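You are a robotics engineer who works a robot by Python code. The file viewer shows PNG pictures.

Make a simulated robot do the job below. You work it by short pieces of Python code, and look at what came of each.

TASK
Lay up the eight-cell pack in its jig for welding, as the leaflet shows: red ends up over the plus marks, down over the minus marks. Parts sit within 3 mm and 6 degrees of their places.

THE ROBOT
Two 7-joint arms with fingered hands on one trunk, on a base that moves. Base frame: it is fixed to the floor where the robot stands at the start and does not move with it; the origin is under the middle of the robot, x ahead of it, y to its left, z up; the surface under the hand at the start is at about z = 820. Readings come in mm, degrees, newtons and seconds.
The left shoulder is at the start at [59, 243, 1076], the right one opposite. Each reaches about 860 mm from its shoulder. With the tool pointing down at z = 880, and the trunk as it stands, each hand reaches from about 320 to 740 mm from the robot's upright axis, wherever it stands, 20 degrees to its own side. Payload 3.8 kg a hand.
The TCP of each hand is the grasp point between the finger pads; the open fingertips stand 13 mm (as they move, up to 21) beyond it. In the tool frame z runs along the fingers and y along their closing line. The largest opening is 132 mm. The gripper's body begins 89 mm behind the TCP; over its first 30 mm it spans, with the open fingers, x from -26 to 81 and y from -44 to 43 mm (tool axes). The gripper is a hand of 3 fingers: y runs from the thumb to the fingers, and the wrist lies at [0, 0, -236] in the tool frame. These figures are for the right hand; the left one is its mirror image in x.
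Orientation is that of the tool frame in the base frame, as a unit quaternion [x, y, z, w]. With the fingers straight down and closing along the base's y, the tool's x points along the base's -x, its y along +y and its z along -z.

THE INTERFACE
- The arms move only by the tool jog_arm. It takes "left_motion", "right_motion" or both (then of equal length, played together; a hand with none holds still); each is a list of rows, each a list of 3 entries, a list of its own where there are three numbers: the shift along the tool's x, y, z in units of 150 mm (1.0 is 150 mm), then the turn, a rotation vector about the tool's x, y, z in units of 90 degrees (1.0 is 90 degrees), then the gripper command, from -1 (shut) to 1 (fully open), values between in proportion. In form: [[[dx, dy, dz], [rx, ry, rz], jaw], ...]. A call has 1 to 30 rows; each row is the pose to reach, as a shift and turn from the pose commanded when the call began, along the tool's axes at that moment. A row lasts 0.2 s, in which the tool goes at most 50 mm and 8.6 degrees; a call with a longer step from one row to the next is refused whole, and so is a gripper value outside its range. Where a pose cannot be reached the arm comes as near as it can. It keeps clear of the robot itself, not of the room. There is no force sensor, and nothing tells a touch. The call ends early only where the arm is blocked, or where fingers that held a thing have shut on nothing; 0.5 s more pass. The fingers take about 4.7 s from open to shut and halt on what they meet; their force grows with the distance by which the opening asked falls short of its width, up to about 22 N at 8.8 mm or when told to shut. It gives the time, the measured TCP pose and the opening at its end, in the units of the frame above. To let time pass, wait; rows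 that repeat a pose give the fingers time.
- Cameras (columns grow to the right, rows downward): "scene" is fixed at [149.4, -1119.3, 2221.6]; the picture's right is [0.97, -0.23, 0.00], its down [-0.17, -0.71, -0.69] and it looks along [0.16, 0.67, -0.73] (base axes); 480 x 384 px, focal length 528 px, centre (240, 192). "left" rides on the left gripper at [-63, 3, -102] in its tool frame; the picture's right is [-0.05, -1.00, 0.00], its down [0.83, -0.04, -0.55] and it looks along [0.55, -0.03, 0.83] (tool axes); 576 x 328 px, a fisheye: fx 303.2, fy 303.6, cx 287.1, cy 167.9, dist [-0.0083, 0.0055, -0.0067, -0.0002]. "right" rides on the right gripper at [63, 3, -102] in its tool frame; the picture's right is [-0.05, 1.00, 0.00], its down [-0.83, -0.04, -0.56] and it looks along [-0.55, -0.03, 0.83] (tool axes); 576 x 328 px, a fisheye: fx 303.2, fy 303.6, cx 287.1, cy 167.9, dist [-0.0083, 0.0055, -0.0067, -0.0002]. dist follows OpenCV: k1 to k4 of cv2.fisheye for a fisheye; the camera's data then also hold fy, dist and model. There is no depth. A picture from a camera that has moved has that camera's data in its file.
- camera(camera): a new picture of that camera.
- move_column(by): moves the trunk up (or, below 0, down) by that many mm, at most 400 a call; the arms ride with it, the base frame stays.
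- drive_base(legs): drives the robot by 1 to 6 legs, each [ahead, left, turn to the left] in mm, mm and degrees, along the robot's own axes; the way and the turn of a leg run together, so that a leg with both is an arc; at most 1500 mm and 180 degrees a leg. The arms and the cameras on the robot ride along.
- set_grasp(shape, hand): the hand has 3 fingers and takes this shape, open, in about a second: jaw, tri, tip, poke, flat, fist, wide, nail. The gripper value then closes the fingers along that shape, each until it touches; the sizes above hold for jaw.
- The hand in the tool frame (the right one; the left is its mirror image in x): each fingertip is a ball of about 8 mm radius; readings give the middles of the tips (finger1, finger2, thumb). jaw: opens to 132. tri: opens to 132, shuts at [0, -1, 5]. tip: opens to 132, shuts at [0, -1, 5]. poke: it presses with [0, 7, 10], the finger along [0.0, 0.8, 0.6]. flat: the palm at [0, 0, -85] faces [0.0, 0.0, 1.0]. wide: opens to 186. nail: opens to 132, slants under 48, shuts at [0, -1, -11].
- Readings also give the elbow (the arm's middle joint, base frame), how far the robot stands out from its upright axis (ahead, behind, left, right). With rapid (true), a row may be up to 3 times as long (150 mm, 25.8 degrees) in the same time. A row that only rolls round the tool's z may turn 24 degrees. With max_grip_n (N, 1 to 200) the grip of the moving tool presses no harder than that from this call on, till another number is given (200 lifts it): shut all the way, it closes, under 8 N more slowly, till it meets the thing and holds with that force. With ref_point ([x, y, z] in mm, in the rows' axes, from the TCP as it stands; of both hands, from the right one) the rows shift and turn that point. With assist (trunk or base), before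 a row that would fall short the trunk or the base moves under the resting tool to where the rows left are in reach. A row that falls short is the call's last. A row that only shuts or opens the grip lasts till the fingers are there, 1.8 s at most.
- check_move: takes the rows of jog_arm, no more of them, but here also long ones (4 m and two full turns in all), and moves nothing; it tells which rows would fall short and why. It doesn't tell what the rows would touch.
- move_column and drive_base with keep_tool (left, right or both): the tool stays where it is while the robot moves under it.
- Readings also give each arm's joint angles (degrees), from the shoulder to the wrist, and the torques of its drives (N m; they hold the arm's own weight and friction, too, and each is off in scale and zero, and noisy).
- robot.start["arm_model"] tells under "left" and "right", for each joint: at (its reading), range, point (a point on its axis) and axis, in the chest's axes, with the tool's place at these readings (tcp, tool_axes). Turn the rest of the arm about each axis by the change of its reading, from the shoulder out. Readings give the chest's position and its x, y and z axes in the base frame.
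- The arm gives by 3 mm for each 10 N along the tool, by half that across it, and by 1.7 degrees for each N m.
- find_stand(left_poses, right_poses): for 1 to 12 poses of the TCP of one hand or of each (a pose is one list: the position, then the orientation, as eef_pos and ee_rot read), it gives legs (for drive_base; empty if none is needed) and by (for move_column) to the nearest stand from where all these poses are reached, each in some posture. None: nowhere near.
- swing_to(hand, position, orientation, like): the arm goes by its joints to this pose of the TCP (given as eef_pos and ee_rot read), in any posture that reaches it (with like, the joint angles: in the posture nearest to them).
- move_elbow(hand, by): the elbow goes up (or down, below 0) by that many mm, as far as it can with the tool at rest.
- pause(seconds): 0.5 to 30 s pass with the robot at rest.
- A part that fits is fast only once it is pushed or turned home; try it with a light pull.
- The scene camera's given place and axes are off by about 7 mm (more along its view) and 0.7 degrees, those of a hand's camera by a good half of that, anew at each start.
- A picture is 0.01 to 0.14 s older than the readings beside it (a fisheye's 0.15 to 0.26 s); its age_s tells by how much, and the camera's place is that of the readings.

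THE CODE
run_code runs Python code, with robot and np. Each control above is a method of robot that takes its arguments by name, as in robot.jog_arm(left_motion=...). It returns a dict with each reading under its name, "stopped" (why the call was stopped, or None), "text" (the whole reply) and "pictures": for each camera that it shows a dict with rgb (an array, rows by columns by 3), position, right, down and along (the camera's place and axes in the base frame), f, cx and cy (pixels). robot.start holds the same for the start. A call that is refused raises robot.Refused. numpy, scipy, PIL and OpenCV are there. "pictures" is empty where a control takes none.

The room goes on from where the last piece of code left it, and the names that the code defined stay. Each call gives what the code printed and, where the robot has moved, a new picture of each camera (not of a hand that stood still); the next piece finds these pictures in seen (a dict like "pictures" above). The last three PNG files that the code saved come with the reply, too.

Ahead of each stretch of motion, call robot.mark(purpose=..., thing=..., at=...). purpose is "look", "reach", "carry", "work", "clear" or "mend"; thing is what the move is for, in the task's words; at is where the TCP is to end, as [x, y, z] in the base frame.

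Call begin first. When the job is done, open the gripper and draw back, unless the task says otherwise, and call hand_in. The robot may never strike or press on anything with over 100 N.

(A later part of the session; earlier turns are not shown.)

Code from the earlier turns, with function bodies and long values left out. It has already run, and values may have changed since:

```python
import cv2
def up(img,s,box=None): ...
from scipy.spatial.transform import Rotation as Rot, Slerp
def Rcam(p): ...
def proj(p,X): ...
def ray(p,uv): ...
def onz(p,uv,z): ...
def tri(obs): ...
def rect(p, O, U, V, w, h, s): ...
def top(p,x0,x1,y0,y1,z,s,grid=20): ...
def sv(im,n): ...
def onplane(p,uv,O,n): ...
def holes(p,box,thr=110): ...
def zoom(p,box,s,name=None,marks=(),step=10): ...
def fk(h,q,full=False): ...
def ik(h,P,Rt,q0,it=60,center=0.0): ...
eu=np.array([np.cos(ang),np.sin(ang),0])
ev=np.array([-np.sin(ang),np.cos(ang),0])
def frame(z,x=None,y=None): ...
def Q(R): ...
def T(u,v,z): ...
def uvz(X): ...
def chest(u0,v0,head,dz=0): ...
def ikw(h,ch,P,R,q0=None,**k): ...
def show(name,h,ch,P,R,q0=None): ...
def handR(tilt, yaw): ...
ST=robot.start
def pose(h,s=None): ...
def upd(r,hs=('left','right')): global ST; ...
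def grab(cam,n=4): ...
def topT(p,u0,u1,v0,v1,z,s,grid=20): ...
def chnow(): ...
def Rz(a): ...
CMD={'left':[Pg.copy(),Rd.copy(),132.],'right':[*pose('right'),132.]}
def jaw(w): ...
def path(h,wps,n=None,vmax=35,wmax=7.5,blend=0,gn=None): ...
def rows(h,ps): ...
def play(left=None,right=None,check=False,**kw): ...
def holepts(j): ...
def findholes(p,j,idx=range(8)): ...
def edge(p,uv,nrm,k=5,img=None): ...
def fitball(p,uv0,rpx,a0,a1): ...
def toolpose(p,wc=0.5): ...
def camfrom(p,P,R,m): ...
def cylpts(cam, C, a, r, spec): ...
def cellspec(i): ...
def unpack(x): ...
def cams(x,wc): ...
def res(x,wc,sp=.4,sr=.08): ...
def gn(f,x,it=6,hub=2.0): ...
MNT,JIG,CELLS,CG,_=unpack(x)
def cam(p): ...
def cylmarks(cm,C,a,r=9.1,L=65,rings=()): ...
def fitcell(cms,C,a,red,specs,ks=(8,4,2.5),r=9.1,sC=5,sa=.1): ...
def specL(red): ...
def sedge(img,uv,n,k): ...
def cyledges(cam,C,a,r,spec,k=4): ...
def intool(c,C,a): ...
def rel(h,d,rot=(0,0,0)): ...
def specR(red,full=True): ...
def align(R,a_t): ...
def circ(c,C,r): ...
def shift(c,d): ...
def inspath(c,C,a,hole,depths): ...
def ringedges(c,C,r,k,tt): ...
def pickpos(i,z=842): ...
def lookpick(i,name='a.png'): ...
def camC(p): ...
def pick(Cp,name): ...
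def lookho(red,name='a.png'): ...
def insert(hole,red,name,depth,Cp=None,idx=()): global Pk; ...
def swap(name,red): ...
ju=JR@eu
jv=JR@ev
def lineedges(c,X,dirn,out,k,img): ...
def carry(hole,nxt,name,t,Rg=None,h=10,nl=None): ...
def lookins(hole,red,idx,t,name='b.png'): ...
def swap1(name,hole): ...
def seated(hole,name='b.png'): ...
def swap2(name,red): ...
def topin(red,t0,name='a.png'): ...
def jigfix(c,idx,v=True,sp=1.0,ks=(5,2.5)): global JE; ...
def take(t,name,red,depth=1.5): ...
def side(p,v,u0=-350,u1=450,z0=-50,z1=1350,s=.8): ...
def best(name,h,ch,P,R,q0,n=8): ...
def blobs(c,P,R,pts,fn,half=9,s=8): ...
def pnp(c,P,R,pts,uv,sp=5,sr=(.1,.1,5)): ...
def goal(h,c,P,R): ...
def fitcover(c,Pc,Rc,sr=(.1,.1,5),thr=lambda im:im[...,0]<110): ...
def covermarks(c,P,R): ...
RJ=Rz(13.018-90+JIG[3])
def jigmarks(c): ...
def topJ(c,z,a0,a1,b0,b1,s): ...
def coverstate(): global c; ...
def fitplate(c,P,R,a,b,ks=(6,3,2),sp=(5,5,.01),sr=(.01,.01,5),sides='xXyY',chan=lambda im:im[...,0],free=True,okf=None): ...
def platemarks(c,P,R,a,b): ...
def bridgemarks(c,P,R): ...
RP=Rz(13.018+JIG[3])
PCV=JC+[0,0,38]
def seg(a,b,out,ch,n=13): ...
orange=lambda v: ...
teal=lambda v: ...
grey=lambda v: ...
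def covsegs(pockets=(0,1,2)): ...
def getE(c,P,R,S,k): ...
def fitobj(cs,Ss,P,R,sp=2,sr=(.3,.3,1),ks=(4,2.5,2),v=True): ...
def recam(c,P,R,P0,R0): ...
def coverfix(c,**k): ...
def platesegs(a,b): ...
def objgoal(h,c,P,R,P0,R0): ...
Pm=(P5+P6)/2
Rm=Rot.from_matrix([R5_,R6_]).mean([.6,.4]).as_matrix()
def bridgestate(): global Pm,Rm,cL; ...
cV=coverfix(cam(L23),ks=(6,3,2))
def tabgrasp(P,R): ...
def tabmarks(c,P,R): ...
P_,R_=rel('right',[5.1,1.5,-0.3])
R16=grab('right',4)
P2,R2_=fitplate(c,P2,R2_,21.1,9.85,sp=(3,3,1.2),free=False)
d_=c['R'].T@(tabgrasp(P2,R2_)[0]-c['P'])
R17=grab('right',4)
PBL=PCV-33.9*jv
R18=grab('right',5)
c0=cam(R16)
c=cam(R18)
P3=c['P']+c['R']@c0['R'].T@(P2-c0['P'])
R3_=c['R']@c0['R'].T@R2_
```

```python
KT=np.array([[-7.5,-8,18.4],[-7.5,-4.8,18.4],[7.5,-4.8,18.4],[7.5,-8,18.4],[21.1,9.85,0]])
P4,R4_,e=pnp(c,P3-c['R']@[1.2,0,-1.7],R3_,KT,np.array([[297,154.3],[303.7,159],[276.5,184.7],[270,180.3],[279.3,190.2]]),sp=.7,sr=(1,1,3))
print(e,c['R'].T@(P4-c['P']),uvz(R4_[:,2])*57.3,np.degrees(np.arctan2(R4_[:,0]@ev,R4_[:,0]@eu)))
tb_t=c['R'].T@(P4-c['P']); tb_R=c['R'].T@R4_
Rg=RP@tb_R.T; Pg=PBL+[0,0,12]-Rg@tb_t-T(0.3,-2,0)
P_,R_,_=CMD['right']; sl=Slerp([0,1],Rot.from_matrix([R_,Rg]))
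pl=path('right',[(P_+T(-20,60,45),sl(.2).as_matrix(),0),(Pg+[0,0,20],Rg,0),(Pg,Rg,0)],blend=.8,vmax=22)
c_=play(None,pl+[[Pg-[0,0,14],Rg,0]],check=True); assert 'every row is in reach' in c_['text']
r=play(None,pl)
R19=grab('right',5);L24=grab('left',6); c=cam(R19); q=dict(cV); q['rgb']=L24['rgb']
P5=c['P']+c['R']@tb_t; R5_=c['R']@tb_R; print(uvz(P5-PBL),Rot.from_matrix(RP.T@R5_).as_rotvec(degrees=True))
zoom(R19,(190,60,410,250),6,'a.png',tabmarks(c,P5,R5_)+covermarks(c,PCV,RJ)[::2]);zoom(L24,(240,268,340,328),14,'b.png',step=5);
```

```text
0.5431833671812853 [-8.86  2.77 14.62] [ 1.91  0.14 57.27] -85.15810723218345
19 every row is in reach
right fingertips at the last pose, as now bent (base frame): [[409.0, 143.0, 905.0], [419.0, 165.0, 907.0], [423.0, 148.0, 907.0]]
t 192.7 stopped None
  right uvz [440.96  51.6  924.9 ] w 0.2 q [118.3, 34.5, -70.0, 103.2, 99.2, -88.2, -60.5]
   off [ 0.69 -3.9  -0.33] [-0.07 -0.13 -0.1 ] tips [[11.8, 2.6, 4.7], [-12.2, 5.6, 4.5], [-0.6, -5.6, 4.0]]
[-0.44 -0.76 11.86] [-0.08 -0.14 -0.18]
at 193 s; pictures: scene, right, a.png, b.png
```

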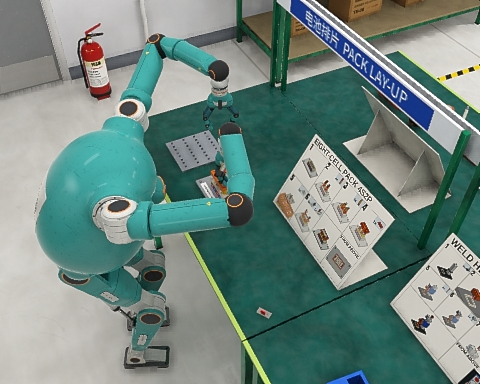

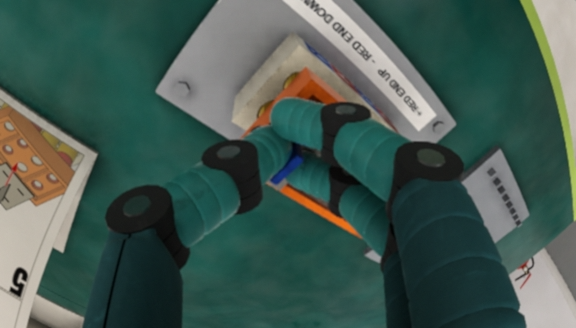

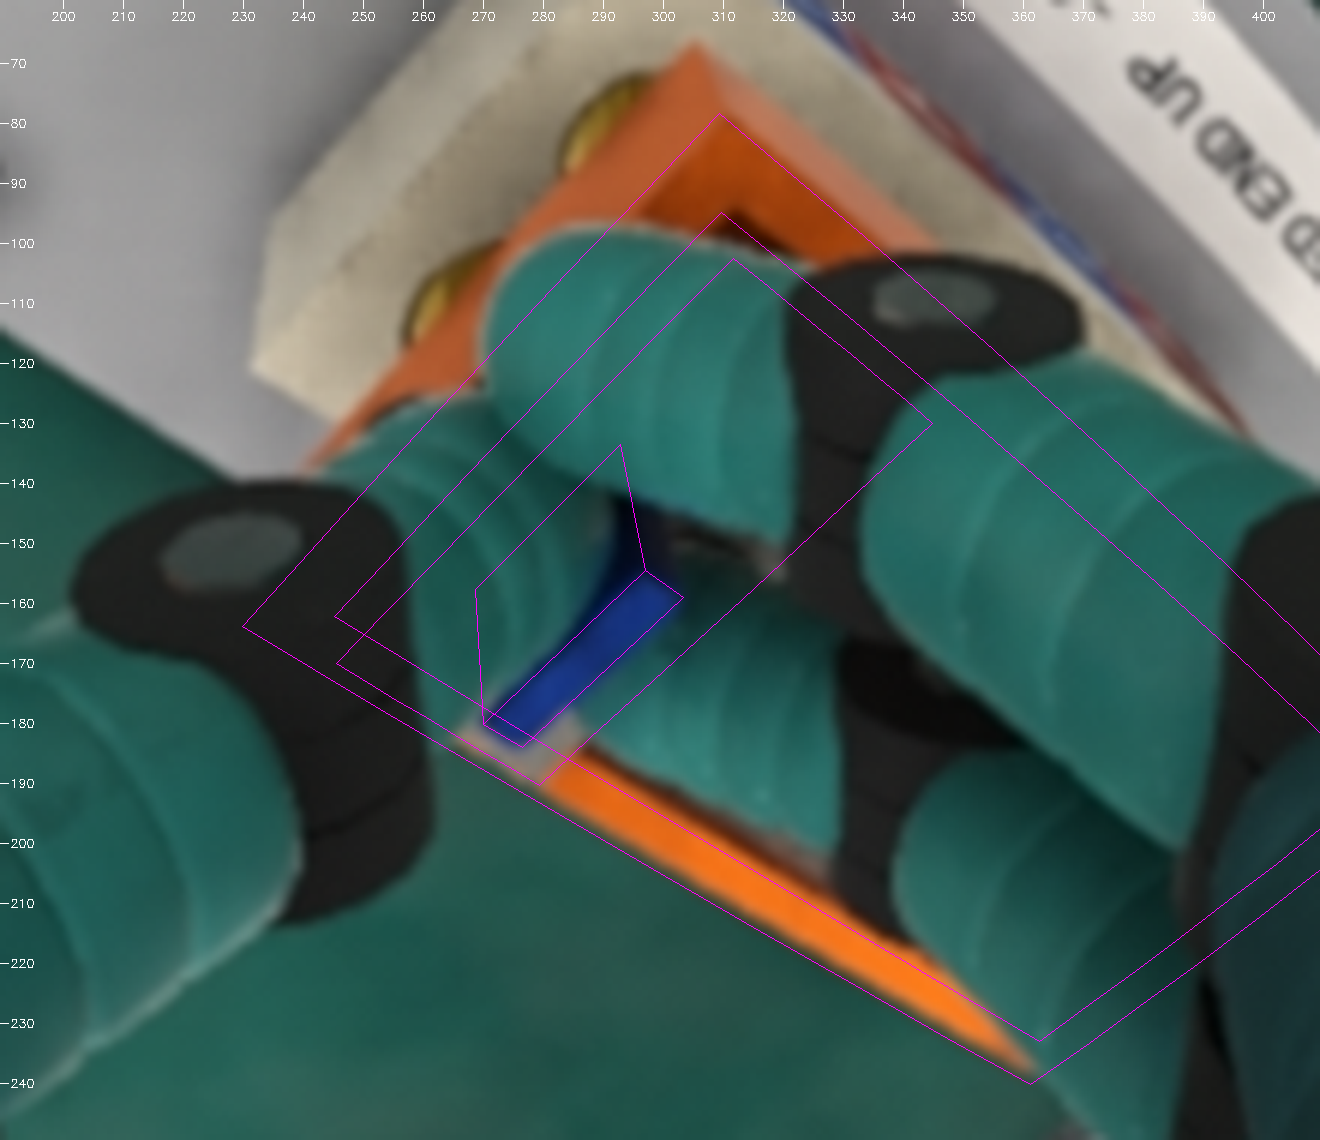

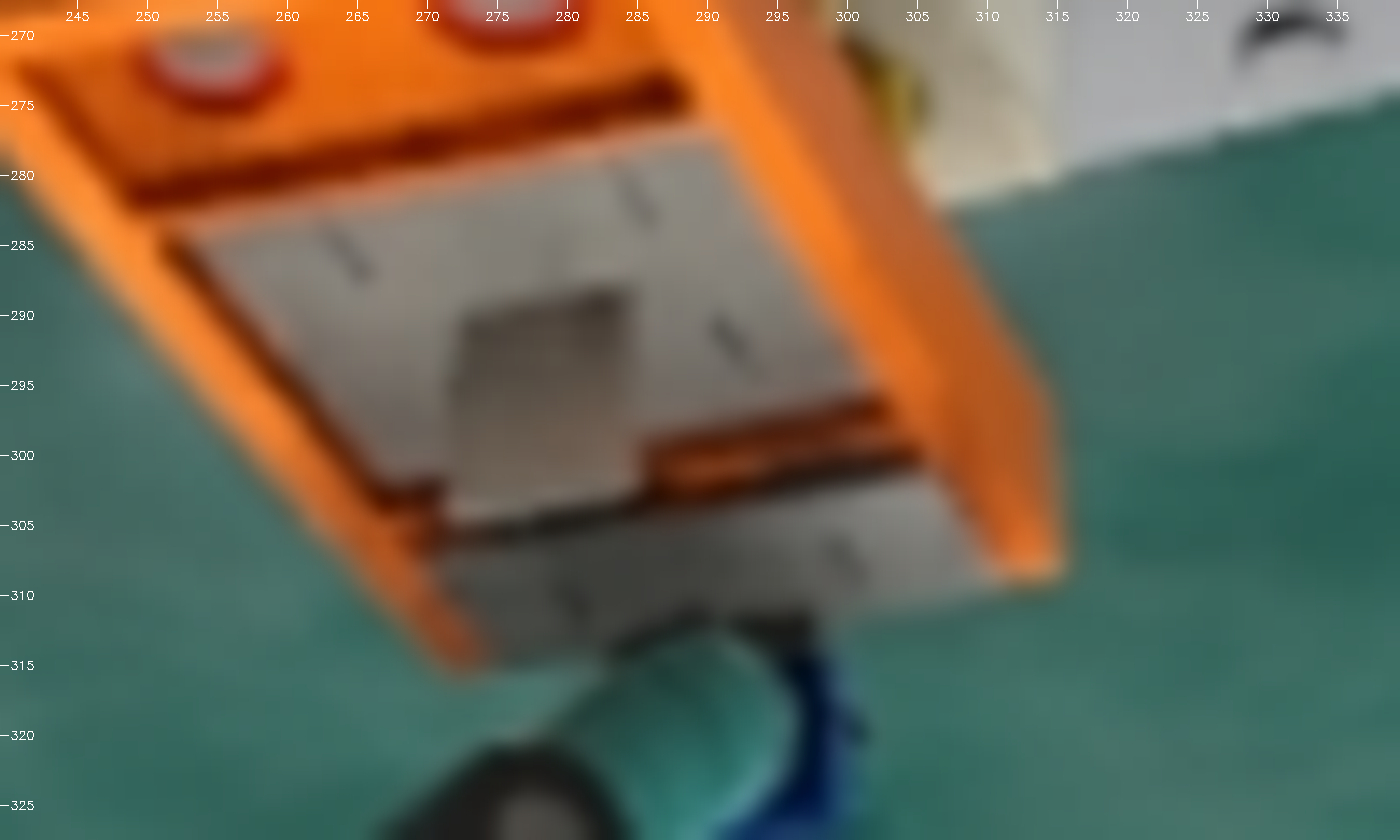

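```python
def covsegs2():
    S=covsegs()
    for s in S[0::4]+S[1::4]: s['ok']=lambda i,o:orange(i)&(i[:,2]<45)&(i[:,0]>120)&(~teal(o)|(o[:,1]<105))
    for s in (1,-1):
        ok=lambda i,o:(i[:,0]>i[:,2]+60)&(i[:,0]>i[:,1]+50)&(o[:,0]<o[:,1]+25)&(o[:,0]>o[:,1])&(o[:,2]>80)
        S+=[dict(seg([-49.2,s*26.8,-10.6],[49.2,s*26.8,-10.6],[0,s,0],'O',21),ok=ok),dict(seg([s*49.2,-26.8,-10.6],[s*49.2,26.8,-10.6],[s,0,0],'O',21),ok=ok)]
    return S
def coverfix2(c,**k):
    P,R,e=fitobj([c],[covsegs2()],PCV,RJ,**k); q=recam(c,P,R,PCV,RJ); q['e']=e[0]; return q
def fitpts(obs,P,R,sp=2,sr=(2,2,2)):
    g=lambda x:(P+x[:3],R@Rot.from_rotvec(x[3:],degrees=True).as_matrix())
    x,sd,rr=gn(lambda x:np.concatenate([((proj(c,g(x)[0]+K@g(x)[1].T)-uv)/s).ravel() for c,K,uv,s in obs]+[x[:3]/sp,x[3:]/np.array(sr)]),np.zeros(6),5)
    print('  pts res',rr[:-6].round(1),'sd',sd); return g(x)
cT=coverfix2(c,sp=1.2); cV=coverfix2(q)
KC=np.array([[-21.1,9.85,0],[21.1,9.85,0],[21.1,-9.85,0],[-21.1,-9.85,0],[-11.3,0,0],[11.3,0,0]])
uvT=np.array([[297,154.3],[303.7,159],[276.5,184.7],[270,180.3],[279.0,190.0]])
P6,R6_=fitpts([(cT,KT,uvT,.6),(cV,KC,np.array([[268.3,307.3],[305.5,301.4],[311.8,309.1],[275,315.4],[280.2,310.3],[300,307.3]]),.5)],cT['P']+cT['R']@tb_t,cT['R']@tb_R)
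print('tab',uvz(P6-PBL),Rot.from_matrix(RP.T@R6_).as_rotvec(degrees=True),cT['R'].T@(P6-cT['P']))
zoom(R19,(190,60,410,250),6,'a.png',tabmarks(cT,P6,R6_)+covermarks(cT,PCV,RJ)+list(cT['e']));zoom(L24,(225,240,340,328),12,'b.png',tabmarks(cV,P6,R6_)+covermarks(cV,PCV,RJ)[:1],step=5);
```

```text
fit d [-0.81  0.08 -0.13] [-0.13  0.05  0.11] n [[13, 0, 3, 0, 3, 0, 0, 0, 0, 10, 5, 0]] res 0.11 sd [0.19 0.19 0.41 0.26 0.28 0.23]
  fit d [-2.26  0.67  1.04] [ 0.55  0.08 -0.55] n [[15, 0, 6, 0, 3, 9, 9, 7, 6, 3, 0, 5]] res 0.17 sd [0.21 0.83 0.63 0.28 0.2  0.25]
  pts res [ 0.1  1.3 -0.8  0.9  0.7 -2.3  1.3 -1.5  1.1 -0.   1.9  1.1  1.5  0.5 -1.   1.   1.4  0.1  1.2  0.4  0.4 -0.1] sd [0.15 0.25 0.2  0.71 0.47 0.55]
tab [2.03 1.53 8.65] [ 0.91  0.1  -1.05] [-11.5    2.97  18.22]
at 193 s; pictures: a.png, b.png
```

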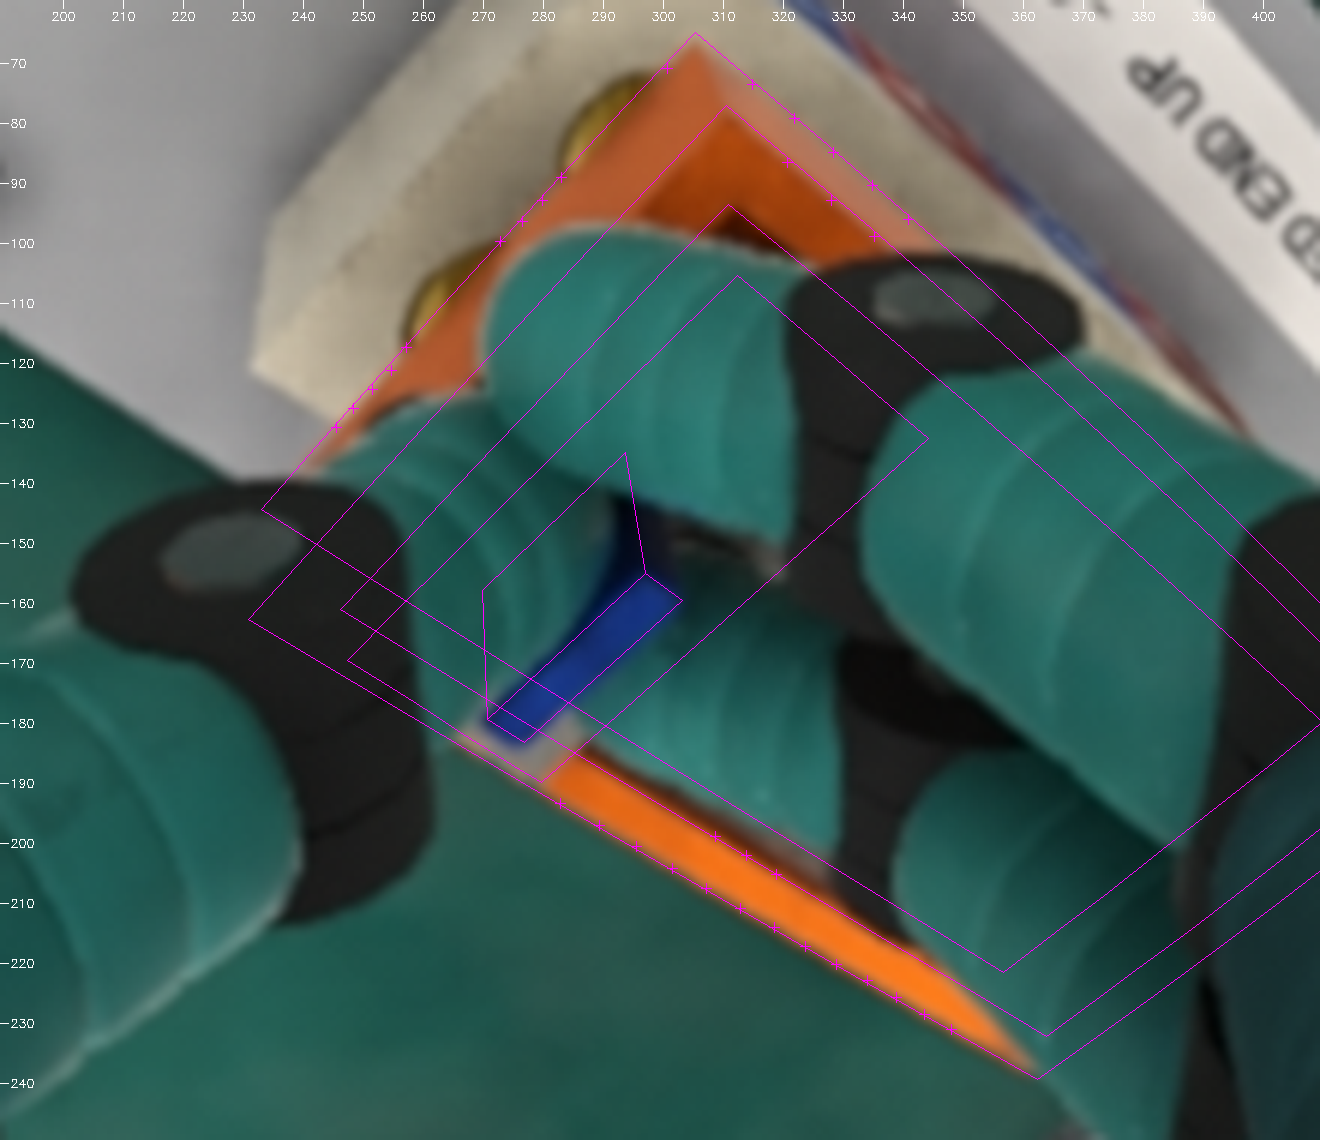

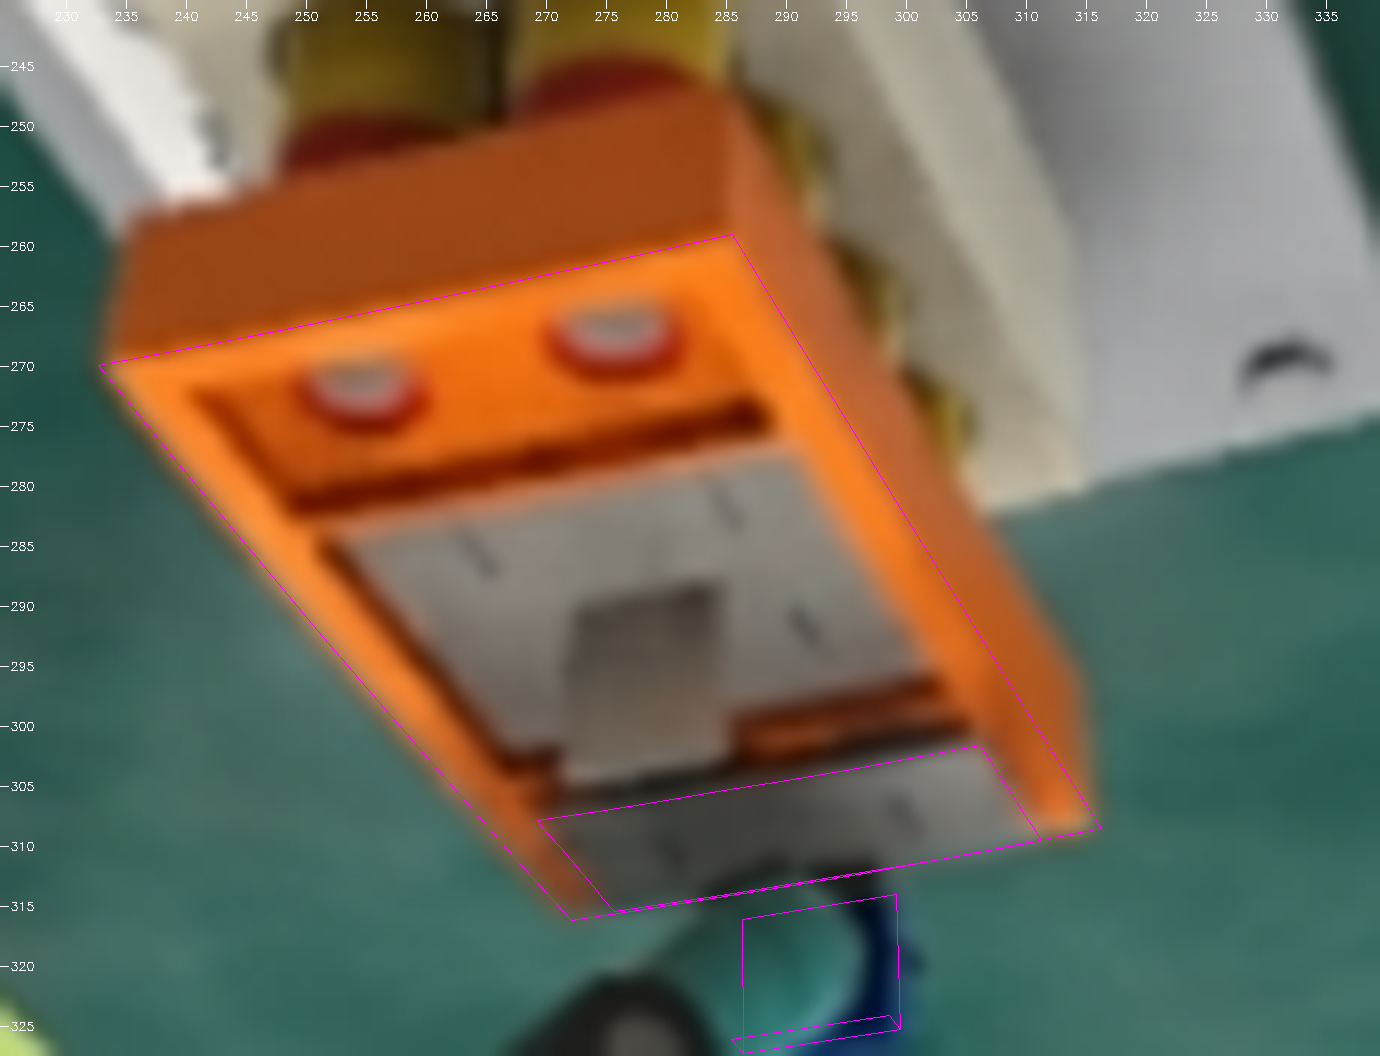

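```python
tb_t=cT['R'].T@(P6-cT['P']); tb_R=cT['R'].T@R6_
Pg,Rg=objgoal('right',cT,P6,R6_,PBL+[0,0,6.5],RP); oT=cT['P']-CMD['right'][0]; oTR=cT['R']@CMD['right'][1].T
t0=np.array(ST['right_joint torques'])
r=play(None,path('right',[(Pg,Rg,0)],n=2)); print(np.array(r['right_joint torques'])-t0)
def tabstate(Pd,Rd_,box=(240,268,340,328)):
    global cT,cV,Pm,Rm,pr_,pl_
    pr_=grab('right',4);pl_=grab('left',5); q=dict(cV); q['rgb']=pl_['rgb']; cV=coverfix2(q,v=False,sp=1,sr=(.2,.2,.4))
    cT=coverfix2(camfrom(pr_,CMD['right'][0]+oT,oTR@CMD['right'][1],MNT['right']),sp=.8,sr=(.2,.2,.4))
    Pm=cT['P']+cT['R']@tb_t; Rm=cT['R']@tb_R; print('by hand',uvz(Pm-Pd),uvz(Rot.from_matrix(Rm@Rd_.T).as_rotvec(degrees=True)))
    zoom(pr_,(210,60,390,230),6,'a.png',tabmarks(cT,Pm,Rm)+covermarks(cT,PCV,RJ)[::2]);zoom(pl_,box,14,'b.png',[proj(cV,Pm+k@Rm.T) for k in KC],step=5)
tabstate(PBL,RP)
```

```text
t 193.6 stopped None
  right uvz [439.62  51.6  923.  ] w 0.2 q [118.4, 34.3, -70.4, 103.3, 99.0, -88.7, -61.0]
   off [ 1.2  -2.53 -0.26] [-0.21 -0.14 -0.55] tips [[11.8, 2.6, 4.7], [-12.2, 5.6, 4.5], [-0.6, -5.6, 4.0]]
[ 0.03 -1.44  0.52 -0.57  0.17 -0.13 -0.1 ]
  fit d [-0.38 -0.23  0.43] [-0.03 -0.08  0.2 ] n [[18, 0, 12, 0, 2, 0, 0, 0, 0, 2, 4, 0]] res 0.12 sd [0.17 0.24 0.31 0.19 0.19 0.17]
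by hand [0.26 0.22 6.02] [ 0.08 -0.02 -0.2 ]
at 194 s; pictures: scene, a.png, b.png
```

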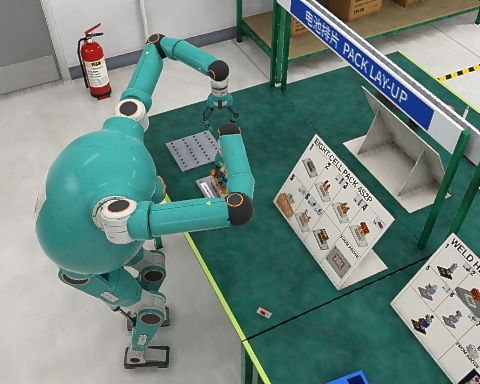

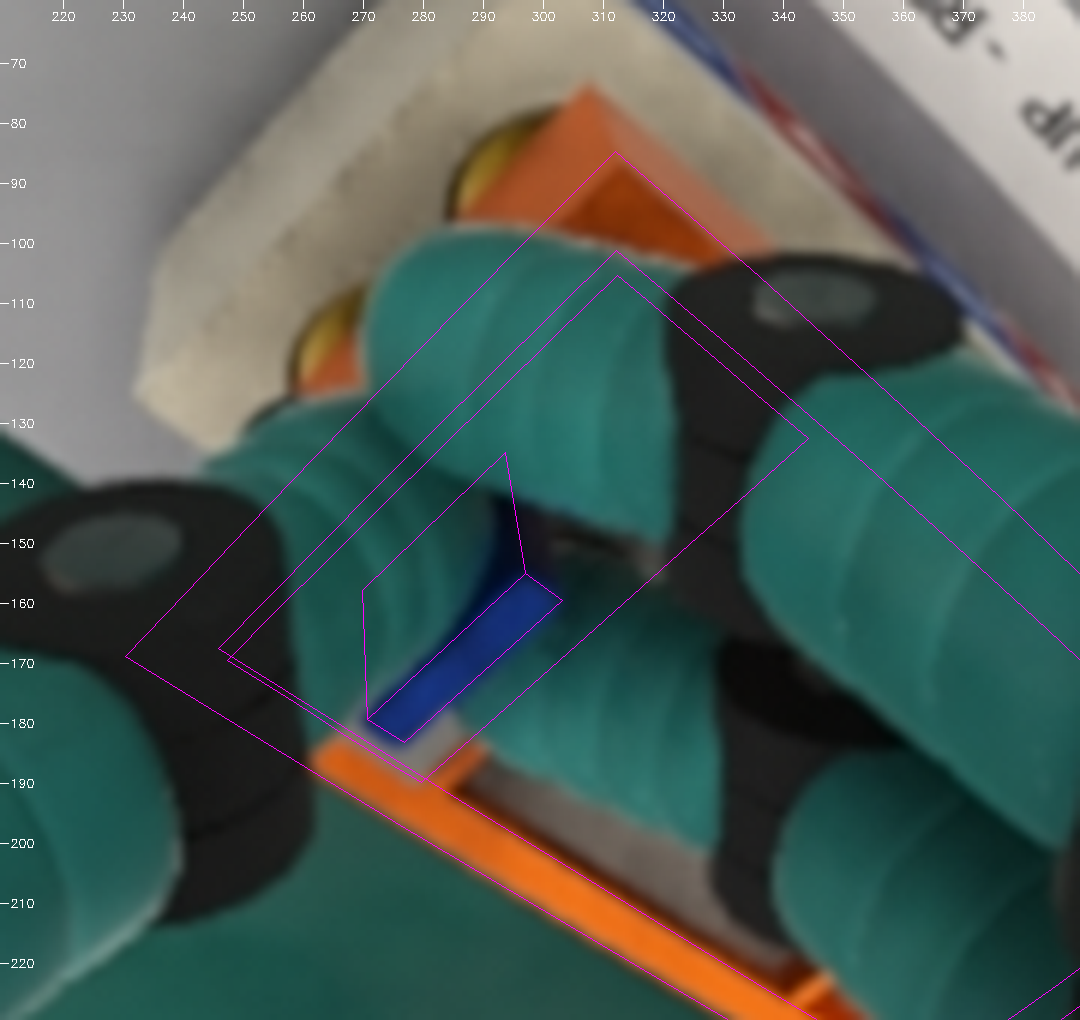

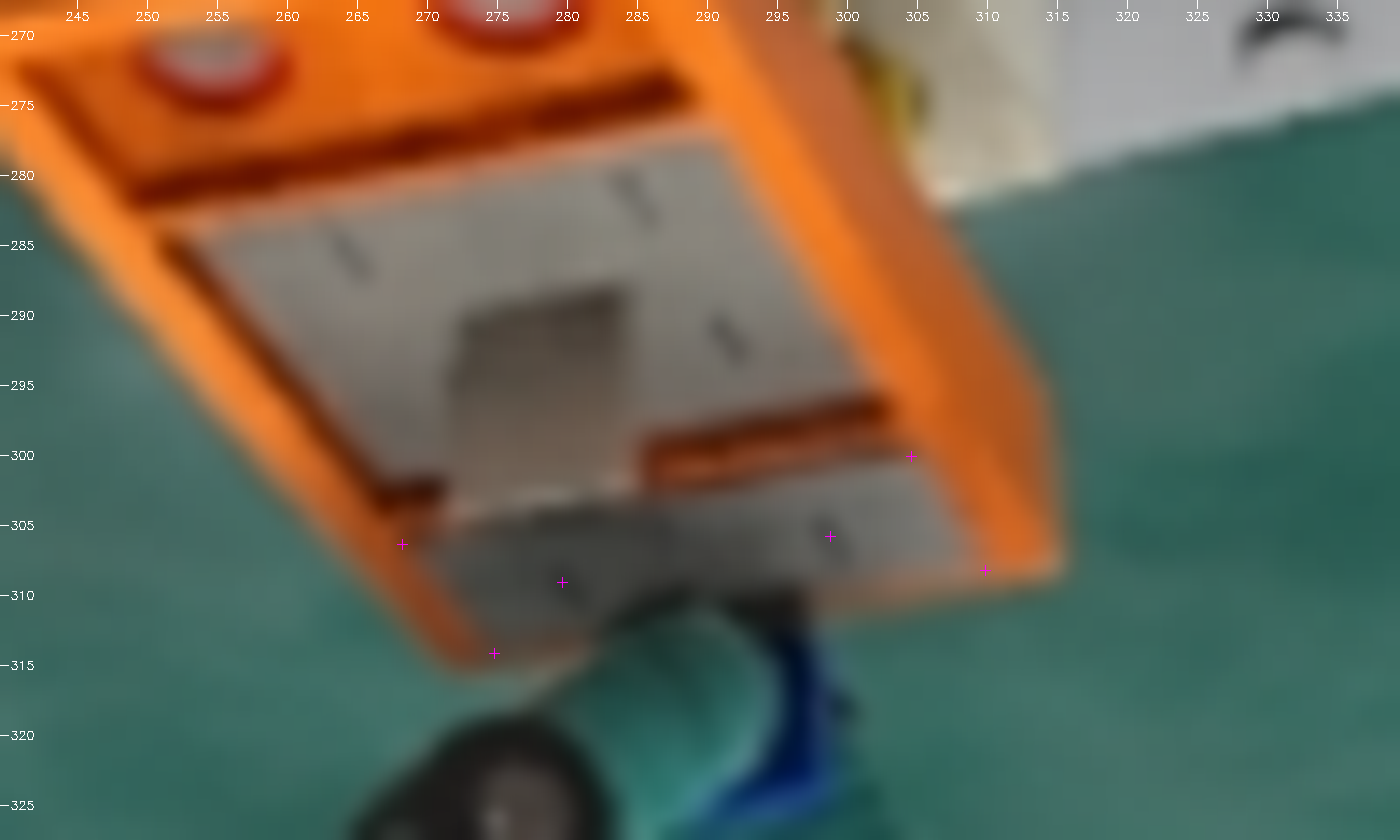

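```python
P_,R_,_=CMD['right']; Pq=P_+T(-.25,-.15,0); t0=np.array(ST['right_joint torques'])
r=play(None,[[Pq-[0,0,d],R_,0] for d in (.8,2,3.4,4.7)]); print(np.array(r['right_joint torques'])-t0)
tabstate(PBL,RP)
```

```text
t 194.7 stopped None
  right uvz [438.8   51.17 921.2 ] w 0.2 q [118.1, 34.3, -70.5, 103.5, 98.7, -88.4, -60.9]
   off [ 0.63 -2.81  2.64] [ 0.04 -0.18 -0.65] tips [[11.8, 2.6, 4.7], [-12.2, 5.6, 4.5], [-0.6, -5.6, 4.0]]
[-1.28  0.02 -2.18  0.15 -0.1  -0.2   0.07]
  fit d [-0.56 -0.54 -1.34] [0.04 0.13 0.27] n [[18, 0, 16, 0, 0, 1, 0, 0, 0, 1, 3, 0]] res 0.10 sd [0.15 0.25 0.28 0.2  0.17 0.14]
by hand [0.15 0.4  3.21] [-0.14  0.05 -0.27]
at 195 s; pictures: scene, a.png, b.png
```

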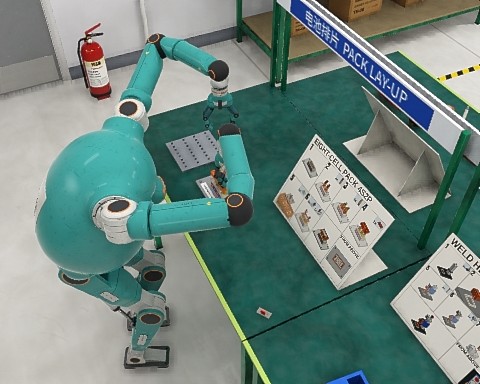

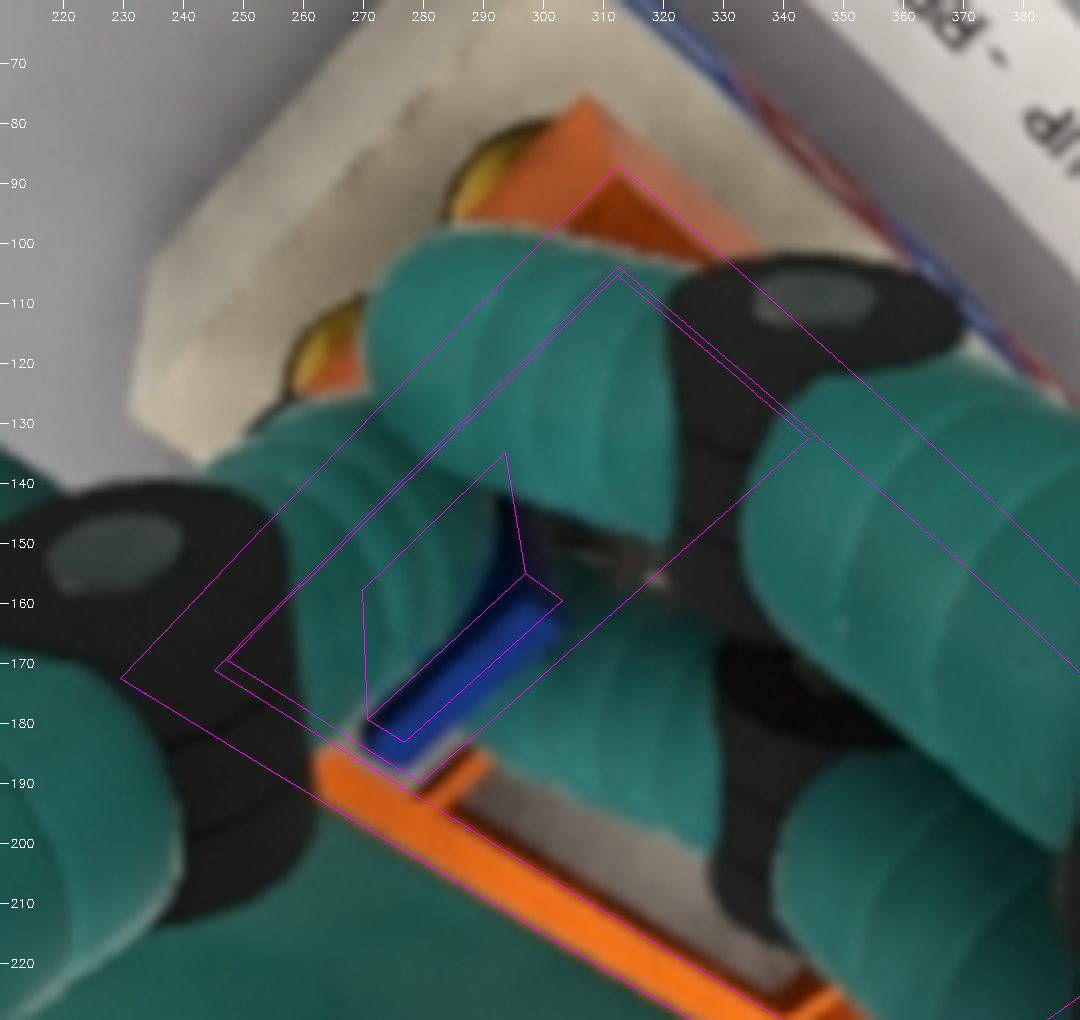

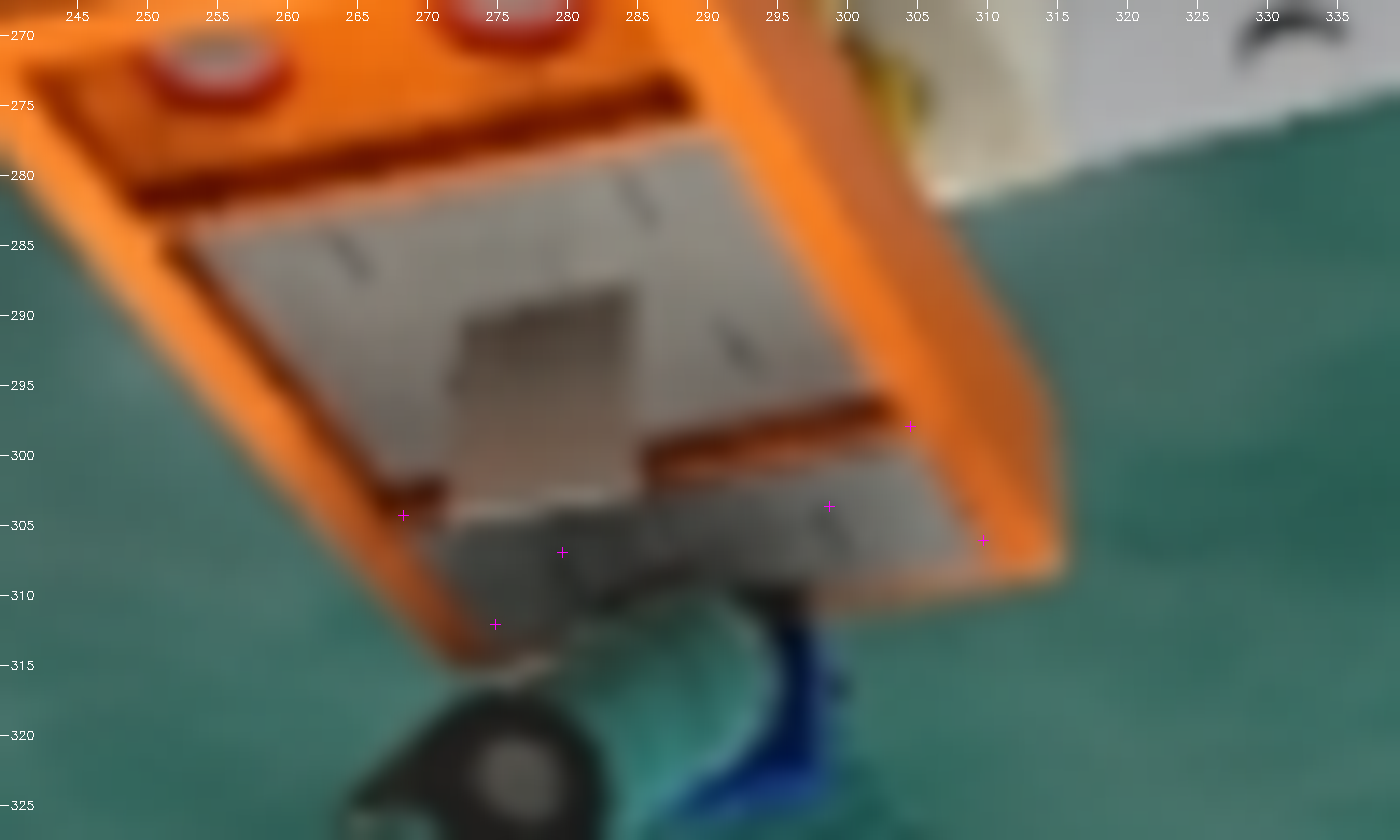

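```python
P7,R7_=fitpts([(cT,KT,np.array([[297.3,158.3],[303.7,163.3],[276.3,188],[270,183.5],[278.3,191]]),.6),(cV,KC,np.array([[268,306],[304.3,299.3],[310.2,307.8],[275,314],[279.7,308.5],[298.8,305.3]]),.5)],Pm,Rm,sr=(5,5,3))
print('tab',uvz(P7-PBL),Rot.from_matrix(RP.T@R7_).as_rotvec(degrees=True)); print((P7+KC[:4]@R7_.T-PCV)@RP)
g=dict(cT); g['rgb']=np.clip((cT['rgb']/255.)**.7*290,0,255).astype(np.uint8)
im=rect(g,PCV+RP@[32,-10,4.5],-jv,-ju,45,30,25).copy()
cv2.rectangle(im,(int(13.6*25),int((32-21.7)*25)),(int(34.2*25),750),(255,0,255),1); sv(im,'a.png')
```

```text
pts res [-0.2  1.3 -0.5  0.1  0.6 -1.8  0.7 -0.6  0.6  0.4  1.  -0.1  1.   0.  -0.4  0.2  0.   0.3  0.4  0.6  0.4  0.1] sd [0.15 0.25 0.2  0.75 0.48 0.56]
tab [ 0.18 -0.25  5.16] [-2.04  0.73 -0.38]
[[-20.86 -24.17   5.08]
 [ 21.34 -24.45   4.54]
 [ 21.22 -44.14   5.24]
 [-20.98 -43.85   5.78]]
at 195 s; pictures: a.png
```

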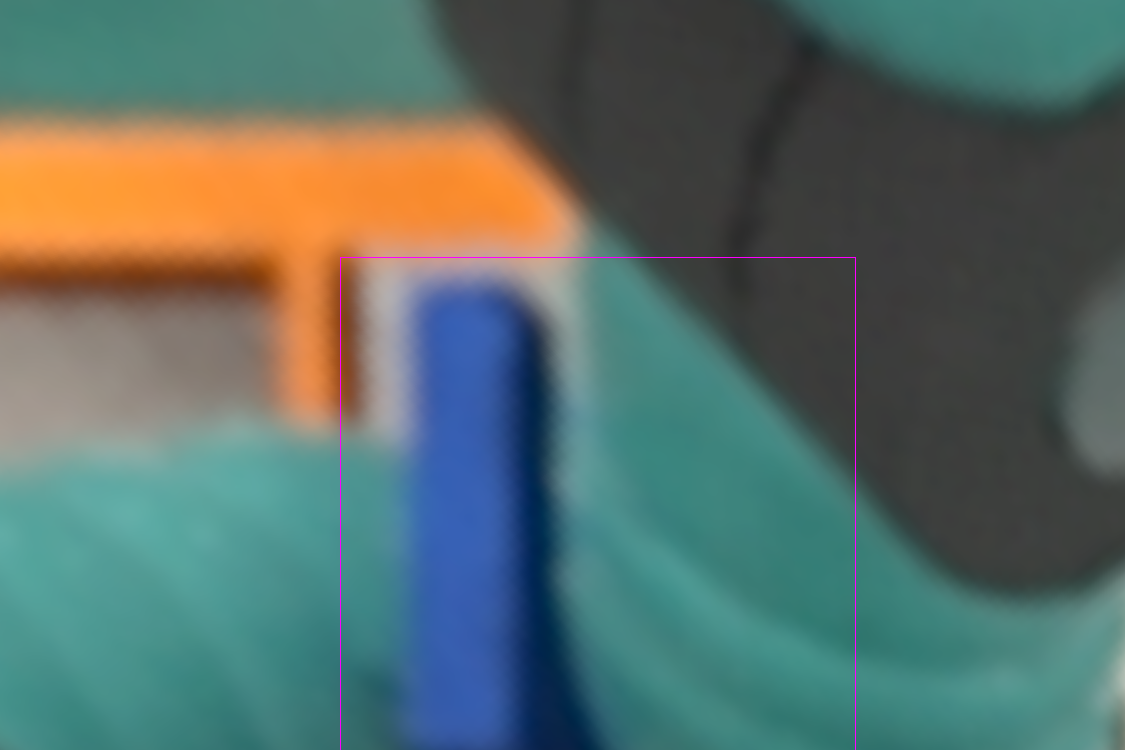

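```python
P_,R_,_=CMD['right']
robot.mark(purpose='mend',thing='blue terminal tab',at=(P_+T(-.4,1.3,0)).tolist())
r=play(None,[[P_+T(-.1,.4,1.3),R_,0],[P_+T(-.3,.9,1.3),R_,0],[P_+T(-.4,1.3,.8),R_,0],[P_+T(-.4,1.3,0),R_,0]]); print(np.array(r['right_joint torques'])-t0)
tb_t=cT['R'].T@(P7-cT['P']); tb_R=cT['R'].T@R7_
tabstate(PBL,RP)
```

```text
t 195.7 stopped None
  right uvz [439.04  52.65 919.6 ] w 0.2 q [118.1, 34.1, -70.5, 103.4, 98.6, -88.4, -60.8]
   off [ 1.27 -2.63  1.04] [ 0.04 -0.18 -0.65] tips [[11.8, 2.6, 4.7], [-12.2, 5.6, 4.5], [-0.6, -5.6, 4.0]]
[-1.24  0.94 -1.7   0.44  0.02 -0.09  0.08]
  fit d [-1.07 -0.24 -0.72] [0.05 0.12 0.33] n [[17, 0, 17, 0, 0, 1, 0, 0, 0, 1, 3, 0]] res 0.11 sd [0.15 0.25 0.27 0.2  0.17 0.14]
by hand [0.26 0.75 4.53] [-2.02  0.75 -0.43]
at 196 s; pictures: scene, a.png, b.png
```

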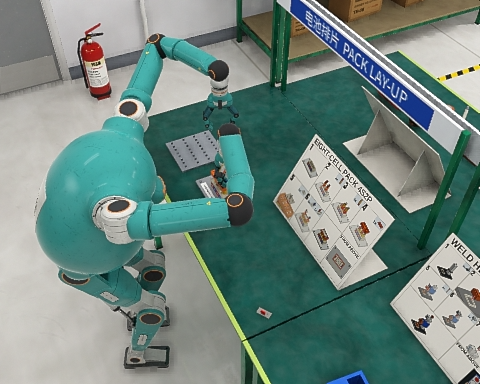

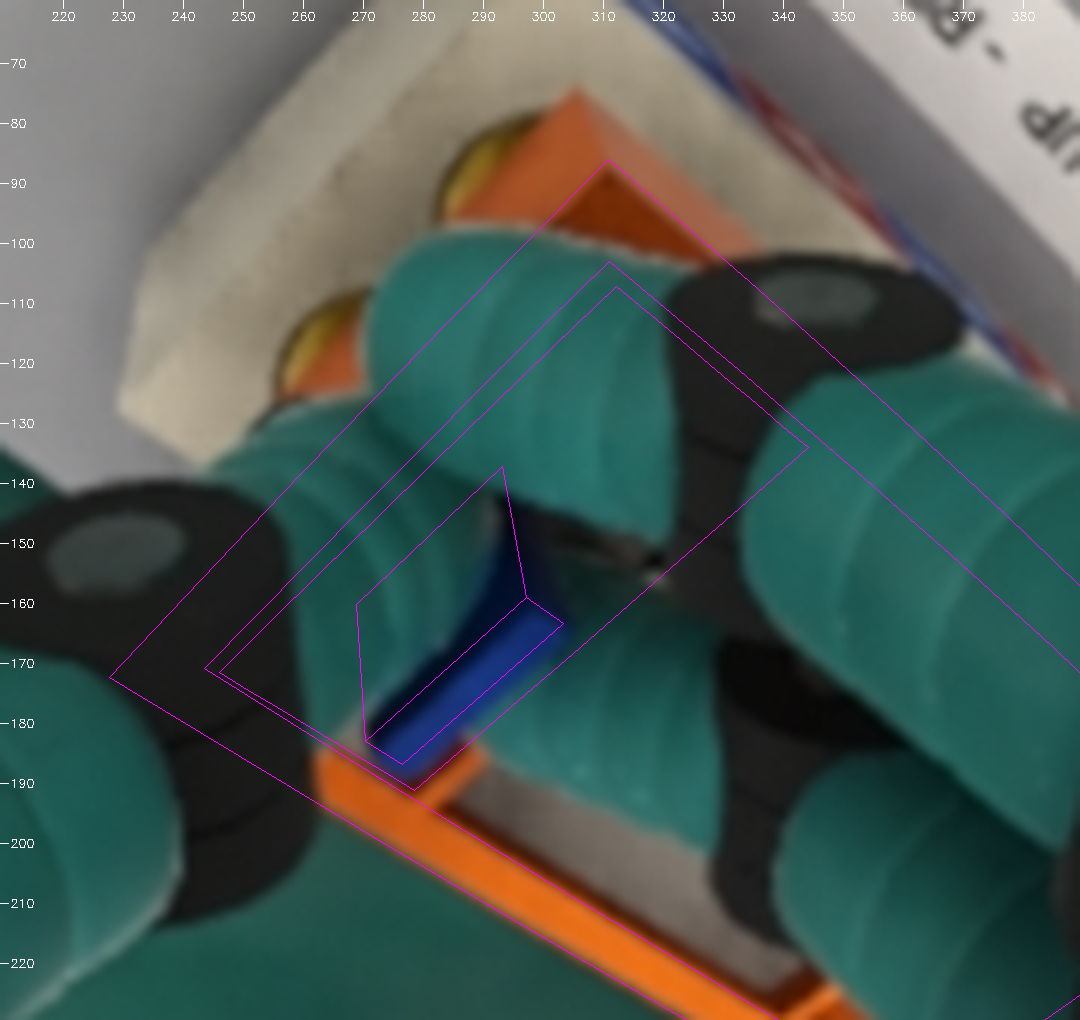

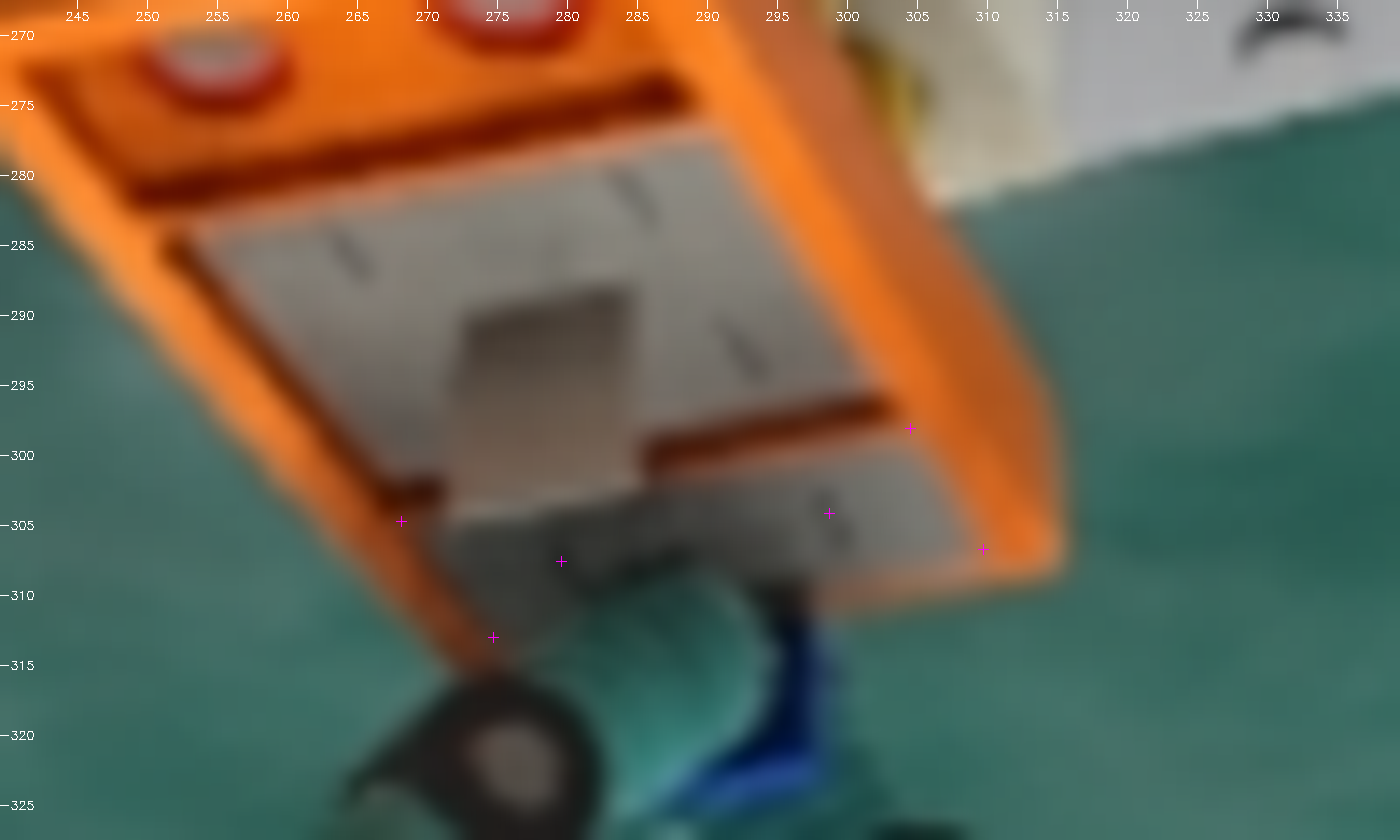

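```python
print(uvz(CMD['right'][0]), CMD['right'][2])
print(ST['text'] if 'text' in ST else ST.keys())
pl=grab('left',3); pr=grab('right',3)
zoom(pl,(230,250,340,328),9,'a.png')
zoom(pr,(200,100,380,260),6,'b.png')
```

```text
[437.77  55.28 918.56] 0
t: 195.7
left_eef_pos: [447.5, 400.6, 975.7]
left_ee_rot: [-0.641, 0.768, 0.0, 0.003]
left_grip_width: 59.5
left_shape: jaw
left_fingertips: [[-12.1, 38.2, 5.0], [11.9, 38.7, 4.7], [0.5, -38.8, 3.5]]
left_joint angles: [117.0, 102.1, -75.0, 125.2, -69.6, 92.3, 48.4]
left_joint torques: [8.94, 1.12, 6.91, -3.43, -0.11, 0.04, 0.03]
left_elbow: [269.7, 642.3, 1189.9]
right_eef_pos: [415.9, 150.2, 919.6]
right_ee_rot: [-0.483, 0.874, 0.045, 0.013]
right_grip_width: 0.2
right_shape: jaw
right_fingertips: [[11.8, 2.6, 4.7], [-12.2, 5.6, 4.5], [-0.6, -5.6, 4.0]]
right_joint angles: [118.1, 34.1, -70.5, 103.4, 98.6, -88.4, -60.8]
right_joint torques: [13.82, 4.01, 5.5, -0.12, 0.21, -0.11, 0.33]
right_elbow: [375.1, -166.2, 1132.7]
right joints allow a turn about the tool's z of: [270.0, -110.0]
trunk travel left (down, up): [-387.0, 95.0]
robot x, y, heading: [12.9, 141.6, -8.0]
stands out: [476.0, 280.0, 603.0, 319.0]
chest position: [49.3, 136.1, 1087.3]
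chest axes: [[0.8941, -0.1311, -0.4282], [0.1451, 0.9894, 0.0], [0.4237, -0.0621, 0.9037]]
at 196 s; pictures: a.png, b.png
```

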